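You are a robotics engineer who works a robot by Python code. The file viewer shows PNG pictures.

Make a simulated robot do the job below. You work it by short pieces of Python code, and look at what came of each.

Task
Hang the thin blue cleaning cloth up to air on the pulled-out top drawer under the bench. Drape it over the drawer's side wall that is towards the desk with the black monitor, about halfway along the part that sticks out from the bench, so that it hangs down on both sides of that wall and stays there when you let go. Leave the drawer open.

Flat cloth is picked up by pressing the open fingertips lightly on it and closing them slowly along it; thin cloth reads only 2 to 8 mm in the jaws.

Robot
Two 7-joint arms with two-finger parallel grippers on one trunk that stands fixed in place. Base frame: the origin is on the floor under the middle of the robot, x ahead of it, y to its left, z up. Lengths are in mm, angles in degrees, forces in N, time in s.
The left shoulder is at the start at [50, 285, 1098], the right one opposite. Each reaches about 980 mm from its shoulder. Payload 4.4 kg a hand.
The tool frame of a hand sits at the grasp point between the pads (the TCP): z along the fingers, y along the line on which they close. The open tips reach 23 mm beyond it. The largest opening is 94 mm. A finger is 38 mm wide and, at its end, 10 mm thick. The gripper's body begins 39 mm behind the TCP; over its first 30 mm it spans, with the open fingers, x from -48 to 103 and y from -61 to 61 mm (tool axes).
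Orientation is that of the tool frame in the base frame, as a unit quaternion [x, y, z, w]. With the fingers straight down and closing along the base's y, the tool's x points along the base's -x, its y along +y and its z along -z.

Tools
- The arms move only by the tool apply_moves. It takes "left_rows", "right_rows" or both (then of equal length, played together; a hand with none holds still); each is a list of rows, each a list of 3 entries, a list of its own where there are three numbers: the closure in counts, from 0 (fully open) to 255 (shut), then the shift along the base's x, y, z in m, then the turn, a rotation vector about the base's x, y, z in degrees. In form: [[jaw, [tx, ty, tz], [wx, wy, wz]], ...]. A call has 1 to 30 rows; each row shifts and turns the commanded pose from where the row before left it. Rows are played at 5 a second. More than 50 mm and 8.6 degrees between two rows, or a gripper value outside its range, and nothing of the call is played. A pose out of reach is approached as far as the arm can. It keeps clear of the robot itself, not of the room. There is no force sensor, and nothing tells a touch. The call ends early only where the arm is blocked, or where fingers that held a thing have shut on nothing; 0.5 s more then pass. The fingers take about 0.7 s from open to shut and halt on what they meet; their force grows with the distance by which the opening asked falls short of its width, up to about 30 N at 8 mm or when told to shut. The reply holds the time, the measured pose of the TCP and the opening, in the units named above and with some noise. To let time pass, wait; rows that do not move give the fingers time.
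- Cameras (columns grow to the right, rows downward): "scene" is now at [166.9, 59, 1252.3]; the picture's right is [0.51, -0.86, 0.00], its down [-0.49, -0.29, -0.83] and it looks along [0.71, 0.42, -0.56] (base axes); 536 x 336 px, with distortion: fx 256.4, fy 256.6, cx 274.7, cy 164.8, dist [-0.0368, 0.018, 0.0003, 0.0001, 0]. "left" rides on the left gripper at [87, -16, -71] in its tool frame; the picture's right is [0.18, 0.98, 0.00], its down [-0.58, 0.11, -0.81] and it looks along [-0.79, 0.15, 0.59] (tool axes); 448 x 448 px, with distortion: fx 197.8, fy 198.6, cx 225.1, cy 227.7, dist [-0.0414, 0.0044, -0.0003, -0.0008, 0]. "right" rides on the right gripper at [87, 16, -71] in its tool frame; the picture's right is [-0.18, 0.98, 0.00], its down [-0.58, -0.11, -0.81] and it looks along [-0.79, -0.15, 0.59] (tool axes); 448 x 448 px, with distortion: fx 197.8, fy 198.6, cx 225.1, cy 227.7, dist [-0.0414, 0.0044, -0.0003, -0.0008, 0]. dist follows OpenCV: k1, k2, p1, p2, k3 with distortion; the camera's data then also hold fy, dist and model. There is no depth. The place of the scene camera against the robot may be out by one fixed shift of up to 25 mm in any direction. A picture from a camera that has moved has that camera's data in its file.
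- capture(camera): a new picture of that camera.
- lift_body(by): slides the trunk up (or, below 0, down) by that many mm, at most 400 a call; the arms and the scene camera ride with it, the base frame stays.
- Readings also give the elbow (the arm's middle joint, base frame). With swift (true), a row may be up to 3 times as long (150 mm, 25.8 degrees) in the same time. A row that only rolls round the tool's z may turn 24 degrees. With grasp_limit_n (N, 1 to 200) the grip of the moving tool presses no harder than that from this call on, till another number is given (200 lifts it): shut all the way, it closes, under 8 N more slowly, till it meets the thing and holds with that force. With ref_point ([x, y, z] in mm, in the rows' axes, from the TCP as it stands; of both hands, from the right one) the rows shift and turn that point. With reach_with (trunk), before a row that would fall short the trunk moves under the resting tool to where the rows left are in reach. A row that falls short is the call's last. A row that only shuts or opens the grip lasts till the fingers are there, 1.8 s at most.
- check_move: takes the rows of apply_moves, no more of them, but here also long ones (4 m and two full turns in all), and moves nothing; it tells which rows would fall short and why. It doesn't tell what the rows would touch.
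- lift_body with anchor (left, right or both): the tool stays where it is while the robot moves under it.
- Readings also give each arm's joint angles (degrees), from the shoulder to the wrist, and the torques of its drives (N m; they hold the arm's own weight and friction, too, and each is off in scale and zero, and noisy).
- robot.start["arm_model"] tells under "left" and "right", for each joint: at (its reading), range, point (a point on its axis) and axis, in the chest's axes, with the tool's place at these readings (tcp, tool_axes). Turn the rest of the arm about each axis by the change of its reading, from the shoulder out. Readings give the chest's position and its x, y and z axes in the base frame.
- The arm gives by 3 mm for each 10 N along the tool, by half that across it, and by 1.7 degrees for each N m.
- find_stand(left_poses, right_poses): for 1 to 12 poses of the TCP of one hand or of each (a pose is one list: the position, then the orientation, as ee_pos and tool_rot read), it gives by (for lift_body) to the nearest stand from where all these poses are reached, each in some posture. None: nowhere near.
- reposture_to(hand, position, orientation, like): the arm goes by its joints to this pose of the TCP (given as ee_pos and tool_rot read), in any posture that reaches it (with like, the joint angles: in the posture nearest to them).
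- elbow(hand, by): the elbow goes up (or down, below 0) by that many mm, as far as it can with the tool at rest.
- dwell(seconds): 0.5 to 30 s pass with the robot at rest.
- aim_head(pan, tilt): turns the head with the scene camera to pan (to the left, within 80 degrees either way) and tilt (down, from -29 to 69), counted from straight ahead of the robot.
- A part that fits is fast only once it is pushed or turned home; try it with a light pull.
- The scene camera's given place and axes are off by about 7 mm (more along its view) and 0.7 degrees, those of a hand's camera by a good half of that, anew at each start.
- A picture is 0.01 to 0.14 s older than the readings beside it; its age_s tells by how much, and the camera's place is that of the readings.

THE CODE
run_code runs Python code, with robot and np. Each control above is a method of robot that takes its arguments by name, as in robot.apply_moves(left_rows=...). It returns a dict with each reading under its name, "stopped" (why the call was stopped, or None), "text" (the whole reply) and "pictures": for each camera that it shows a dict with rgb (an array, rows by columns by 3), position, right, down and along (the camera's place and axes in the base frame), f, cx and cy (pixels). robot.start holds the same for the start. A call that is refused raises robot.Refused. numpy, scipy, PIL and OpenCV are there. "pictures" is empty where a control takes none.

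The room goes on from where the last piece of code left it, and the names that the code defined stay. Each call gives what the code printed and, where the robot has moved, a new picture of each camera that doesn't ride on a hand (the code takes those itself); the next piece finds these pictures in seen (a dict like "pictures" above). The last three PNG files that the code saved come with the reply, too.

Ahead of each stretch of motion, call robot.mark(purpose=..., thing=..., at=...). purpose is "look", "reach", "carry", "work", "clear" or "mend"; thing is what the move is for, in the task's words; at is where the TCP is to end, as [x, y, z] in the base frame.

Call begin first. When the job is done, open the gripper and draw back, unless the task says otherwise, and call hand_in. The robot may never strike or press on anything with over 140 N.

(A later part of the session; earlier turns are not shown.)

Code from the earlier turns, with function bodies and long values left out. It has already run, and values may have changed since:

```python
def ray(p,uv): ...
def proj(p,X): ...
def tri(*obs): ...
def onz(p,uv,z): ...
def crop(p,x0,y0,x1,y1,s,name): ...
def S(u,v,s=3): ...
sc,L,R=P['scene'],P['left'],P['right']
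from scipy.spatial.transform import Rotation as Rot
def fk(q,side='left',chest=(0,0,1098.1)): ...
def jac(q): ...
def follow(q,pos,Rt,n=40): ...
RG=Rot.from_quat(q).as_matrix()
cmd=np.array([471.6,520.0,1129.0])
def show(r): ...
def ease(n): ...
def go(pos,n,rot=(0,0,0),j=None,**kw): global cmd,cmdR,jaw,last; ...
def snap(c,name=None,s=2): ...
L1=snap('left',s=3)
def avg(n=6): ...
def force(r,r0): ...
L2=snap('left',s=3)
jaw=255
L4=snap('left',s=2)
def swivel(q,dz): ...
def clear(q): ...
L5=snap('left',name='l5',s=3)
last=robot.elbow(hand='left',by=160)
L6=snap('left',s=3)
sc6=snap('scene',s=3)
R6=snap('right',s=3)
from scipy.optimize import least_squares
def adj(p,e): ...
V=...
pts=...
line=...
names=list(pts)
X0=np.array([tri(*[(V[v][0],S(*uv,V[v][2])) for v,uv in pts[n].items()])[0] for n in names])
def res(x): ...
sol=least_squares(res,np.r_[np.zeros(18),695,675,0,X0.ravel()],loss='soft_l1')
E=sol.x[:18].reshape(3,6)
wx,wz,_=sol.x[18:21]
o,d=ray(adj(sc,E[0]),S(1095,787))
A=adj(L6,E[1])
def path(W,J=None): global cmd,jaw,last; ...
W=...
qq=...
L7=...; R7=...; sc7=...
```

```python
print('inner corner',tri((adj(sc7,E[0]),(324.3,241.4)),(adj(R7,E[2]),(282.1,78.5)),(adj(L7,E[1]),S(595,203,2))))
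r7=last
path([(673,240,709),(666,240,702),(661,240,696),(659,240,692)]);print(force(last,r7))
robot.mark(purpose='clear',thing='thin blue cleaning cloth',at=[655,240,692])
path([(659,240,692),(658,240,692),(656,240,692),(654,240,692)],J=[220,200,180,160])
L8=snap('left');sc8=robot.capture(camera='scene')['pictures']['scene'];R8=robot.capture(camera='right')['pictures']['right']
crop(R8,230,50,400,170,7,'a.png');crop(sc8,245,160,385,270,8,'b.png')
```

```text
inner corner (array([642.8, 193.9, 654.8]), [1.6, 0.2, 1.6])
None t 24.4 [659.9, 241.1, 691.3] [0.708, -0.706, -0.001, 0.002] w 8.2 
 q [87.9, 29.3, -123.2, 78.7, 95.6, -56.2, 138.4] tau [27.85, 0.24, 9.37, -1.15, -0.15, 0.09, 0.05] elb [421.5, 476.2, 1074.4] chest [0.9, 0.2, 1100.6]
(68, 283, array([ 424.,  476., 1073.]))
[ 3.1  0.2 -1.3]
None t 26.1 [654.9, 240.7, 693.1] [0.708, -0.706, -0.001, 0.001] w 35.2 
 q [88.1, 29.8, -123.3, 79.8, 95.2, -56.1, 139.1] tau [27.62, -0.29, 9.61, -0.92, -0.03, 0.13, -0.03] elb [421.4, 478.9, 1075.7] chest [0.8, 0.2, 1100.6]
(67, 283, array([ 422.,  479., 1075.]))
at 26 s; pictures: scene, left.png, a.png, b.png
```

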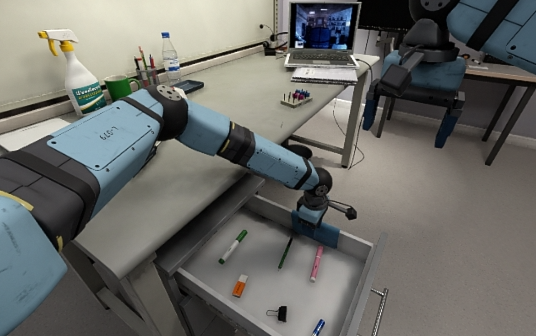

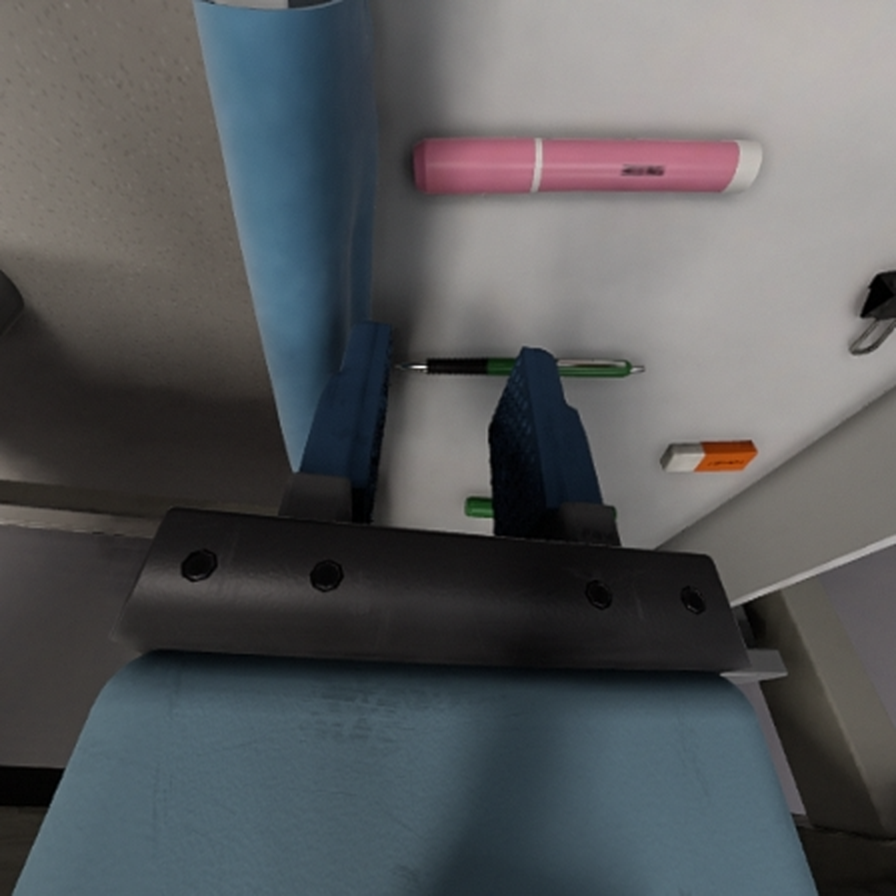

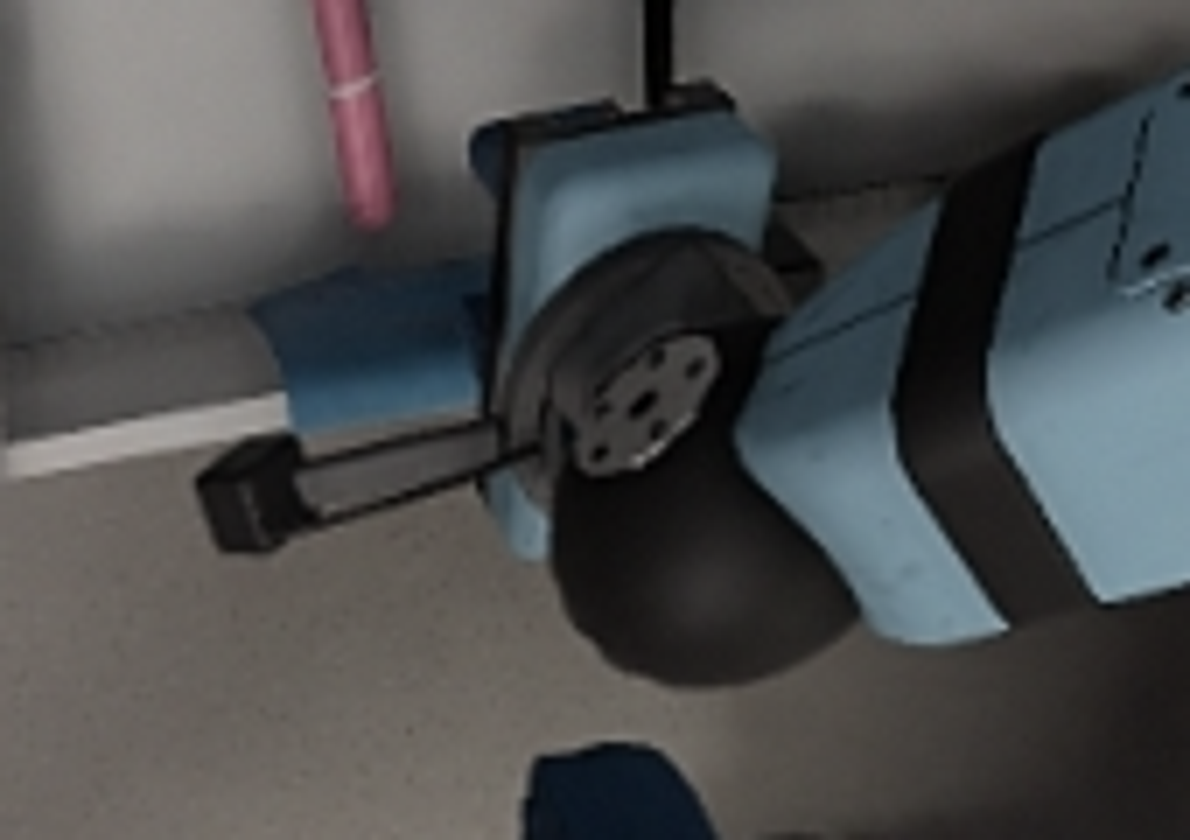

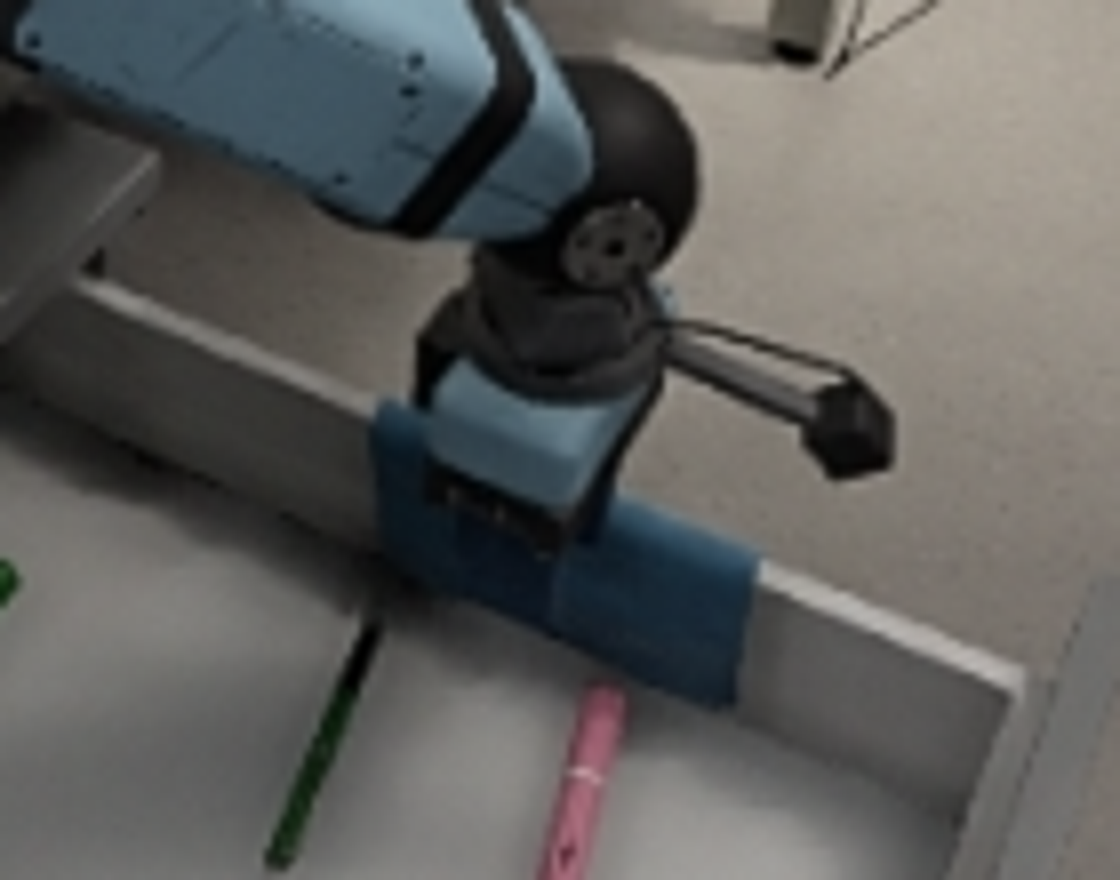

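```python
robot.mark(purpose='clear',thing='thin blue cleaning cloth',at=[770,240,870])
path([(654,240,702),(655,240,724),(662,240,752),(678,240,780),(700,240,807),(724,240,831),(747,240,851),(763,240,864),(770,240,870)],J=[160,160,140,110,80,50,20,0,0])
L9=snap('left',s=3);sc9=robot.capture(camera='scene')['pictures']['scene'];R9=robot.capture(camera='right')['pictures']['right']
crop(R9,230,50,400,170,7,'a.png');crop(sc9,245,160,385,270,8,'b.png')
```

```text
None t 28.5 [770.9, 242.4, 869.4] [0.708, -0.706, -0.001, 0.002] w 93.6 
 q [96.8, 23.8, -114.9, 61.0, 106.9, -74.3, 123.5] tau [30.51, -1.0, 9.47, -3.28, -0.15, 0.04, 0.02] elb [438.5, 437.2, 1134.2] chest [0.4, -0.1, 1098.2]
(188, 251, array([ 440.,  438., 1136.]))
at 28 s; pictures: scene, left.png, a.png, b.png
```

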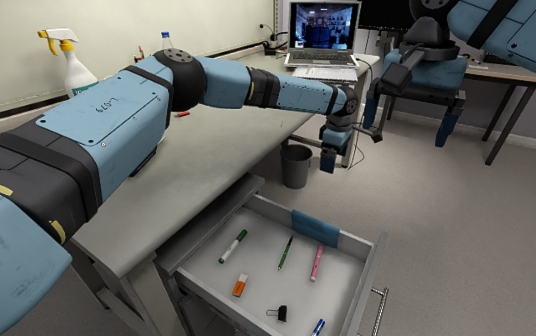

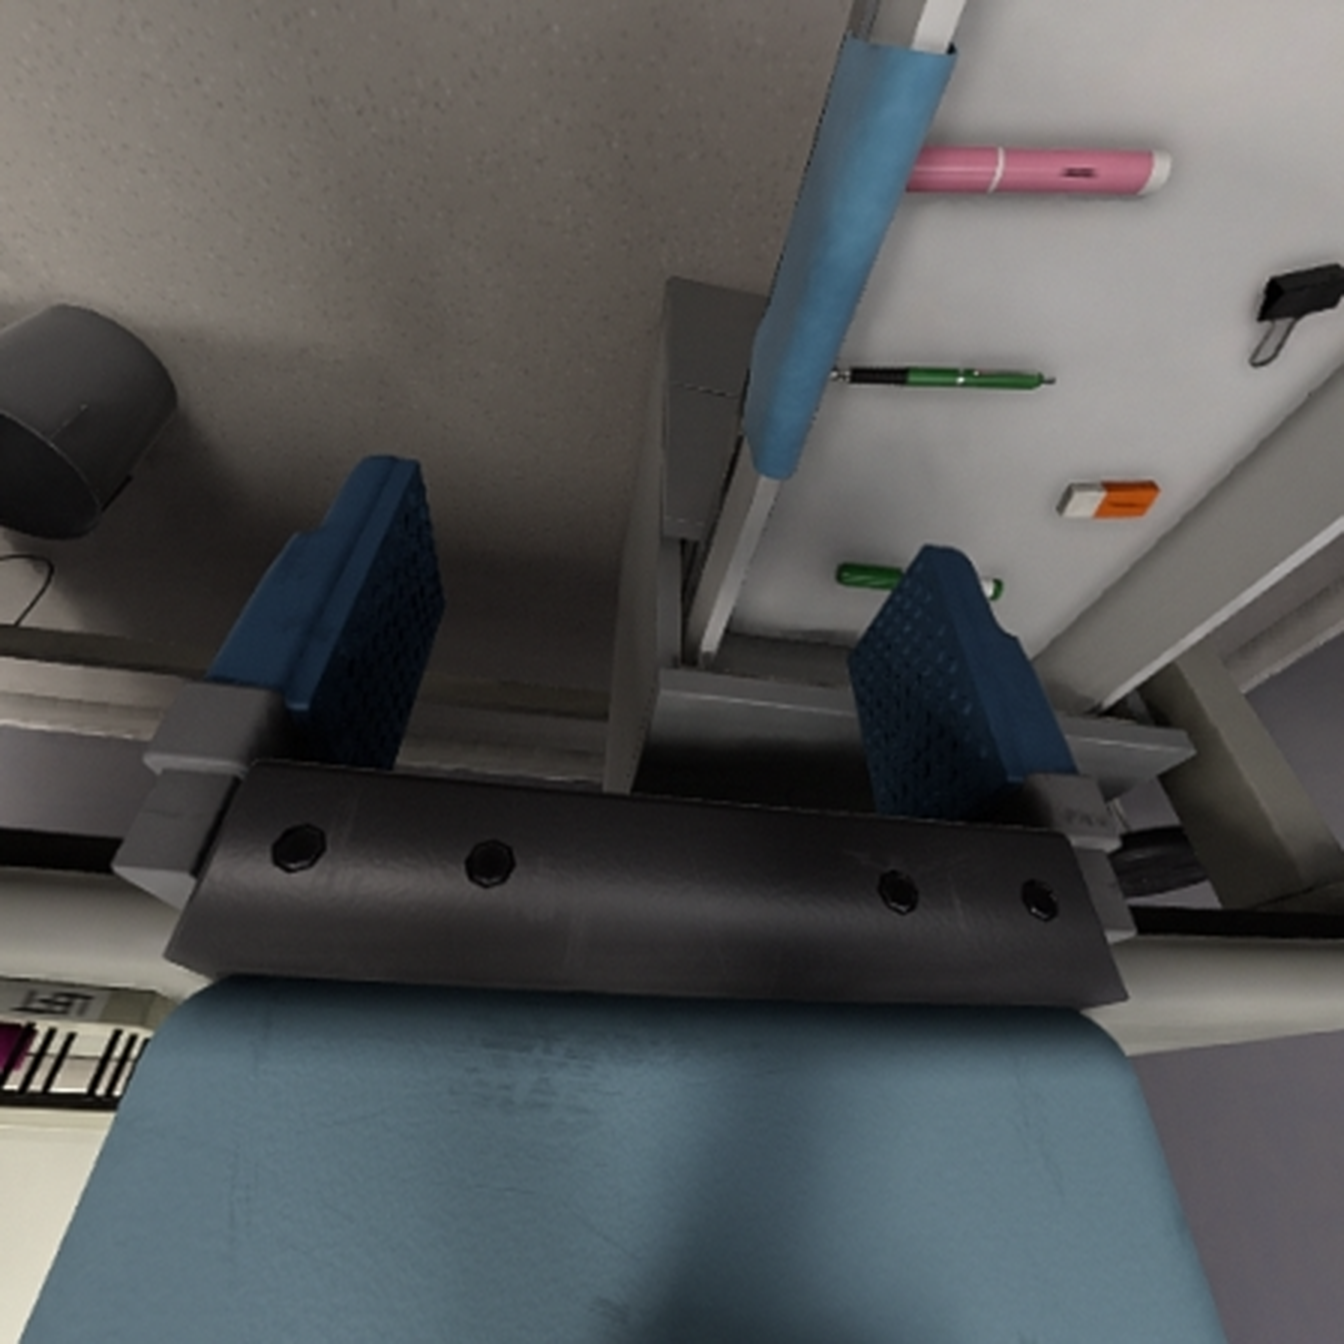

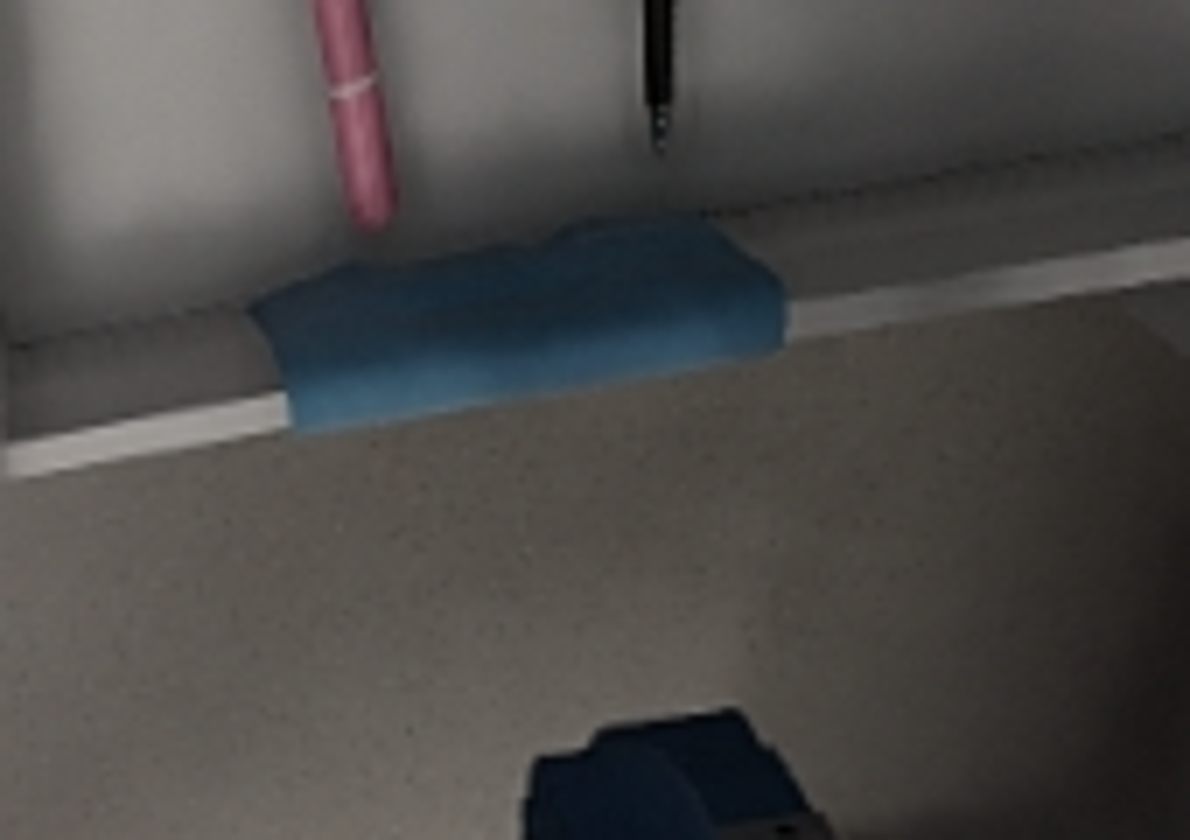

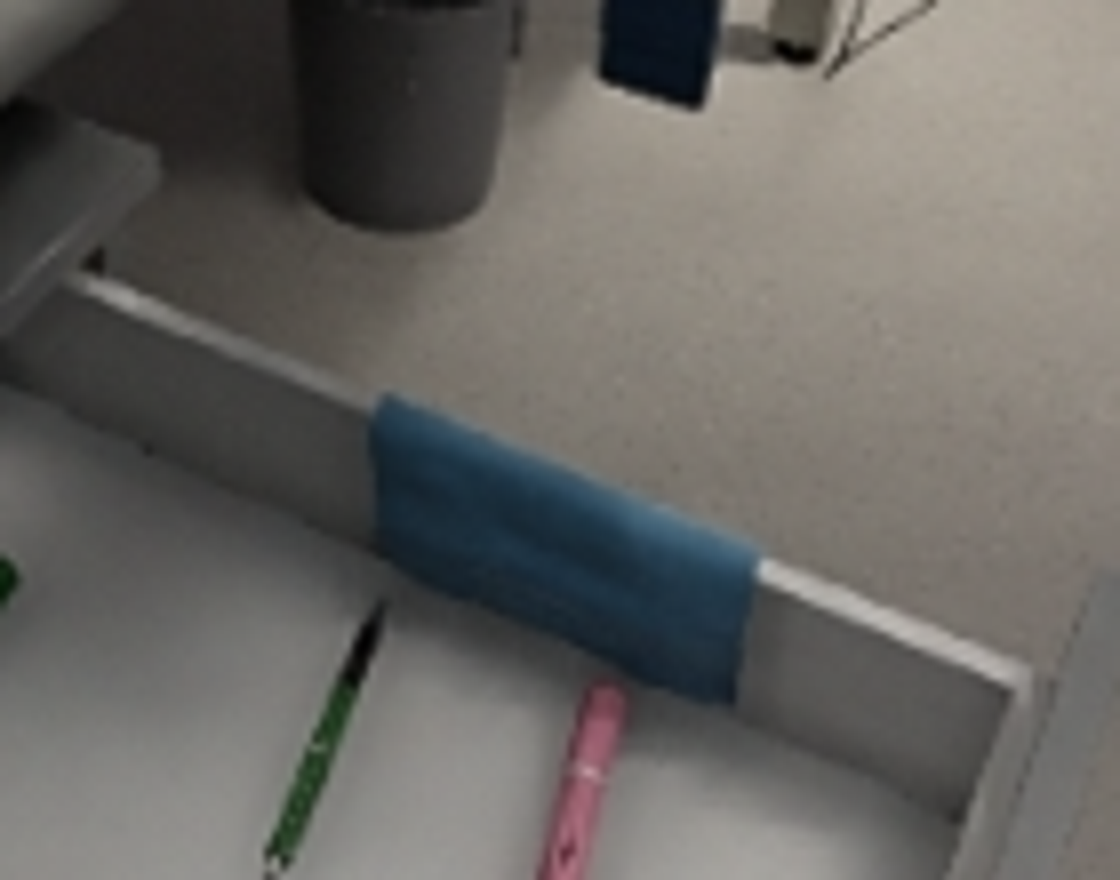

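```python
s_,r_,l_=adj(sc9,E[0]),adj(R9,E[2]),adj(L9,E[1])
cs=lambda u,v:(245+u/8-.5,160+v/8-.5);cr=lambda u,v:(230+u/7-.5,50+v/7-.5)
print('top ends',tri((s_,cs(757,562)),(r_,cr(290,408)),(l_,S(930,53))),tri((s_,cs(380,408)),(r_,cr(790,322)),(l_,S(775,478))))
print('inner corners',tri((s_,cs(735,707)),(r_,cr(247,308))),tri((s_,cs(380,555)),(r_,cr(705,215))))
for uv in [(845,41),(745,432)]:
    o,d=ray(l_,S(*uv));print('outer corner',[(o+d*(x-o[0])/d[0]).round() for x in (717,721)])
robot.dwell(seconds=2)
L10=snap('left')
m=lambda p:(p['rgb'][:170,235:330,2].astype(int)-p['rgb'][:170,235:330,0]>18)
print(m(L9).sum(),m(L10).sum(),(m(L9)^m(L10)).sum())
```

```text
top ends (array([698.8, 168.2, 661.9]), [0.8, 1.1, 0.5]) (array([699.3, 332. , 661.4]), [2.4, 0.9, 2.2])
inner corners (array([692.1, 162.7, 586.4]), [0.4, 0.4]) (array([688.1, 323.1, 588.3]), [3.0, 3.0])
outer corner [array([717., 174., 611.]), array([721., 173., 630.])]
outer corner [array([717., 326., 636.]), array([721., 316., 654.])]
4028 3990 90
at 30 s; pictures: scene, left.png
```

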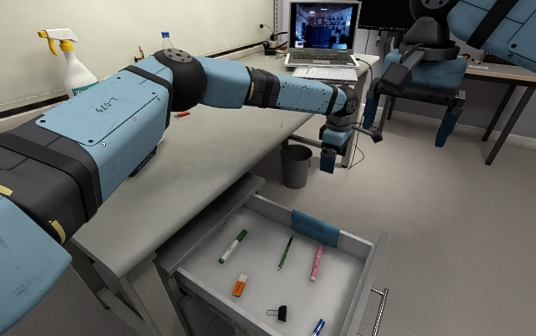

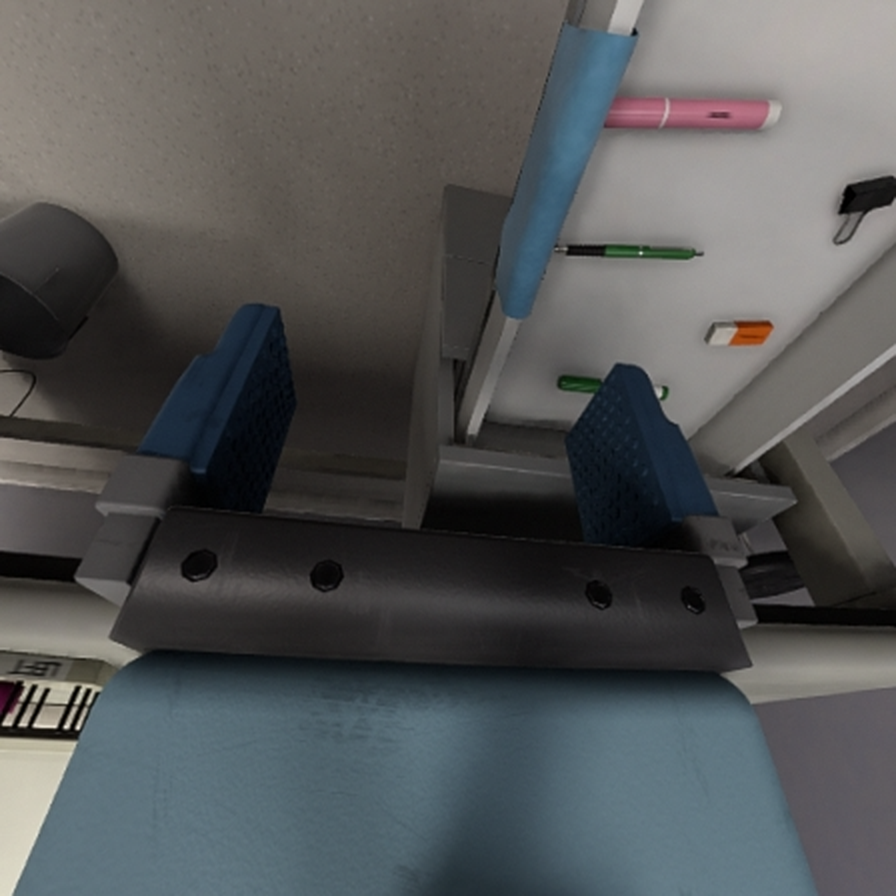

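Request:
hand_in()

```text
Handed in.
```

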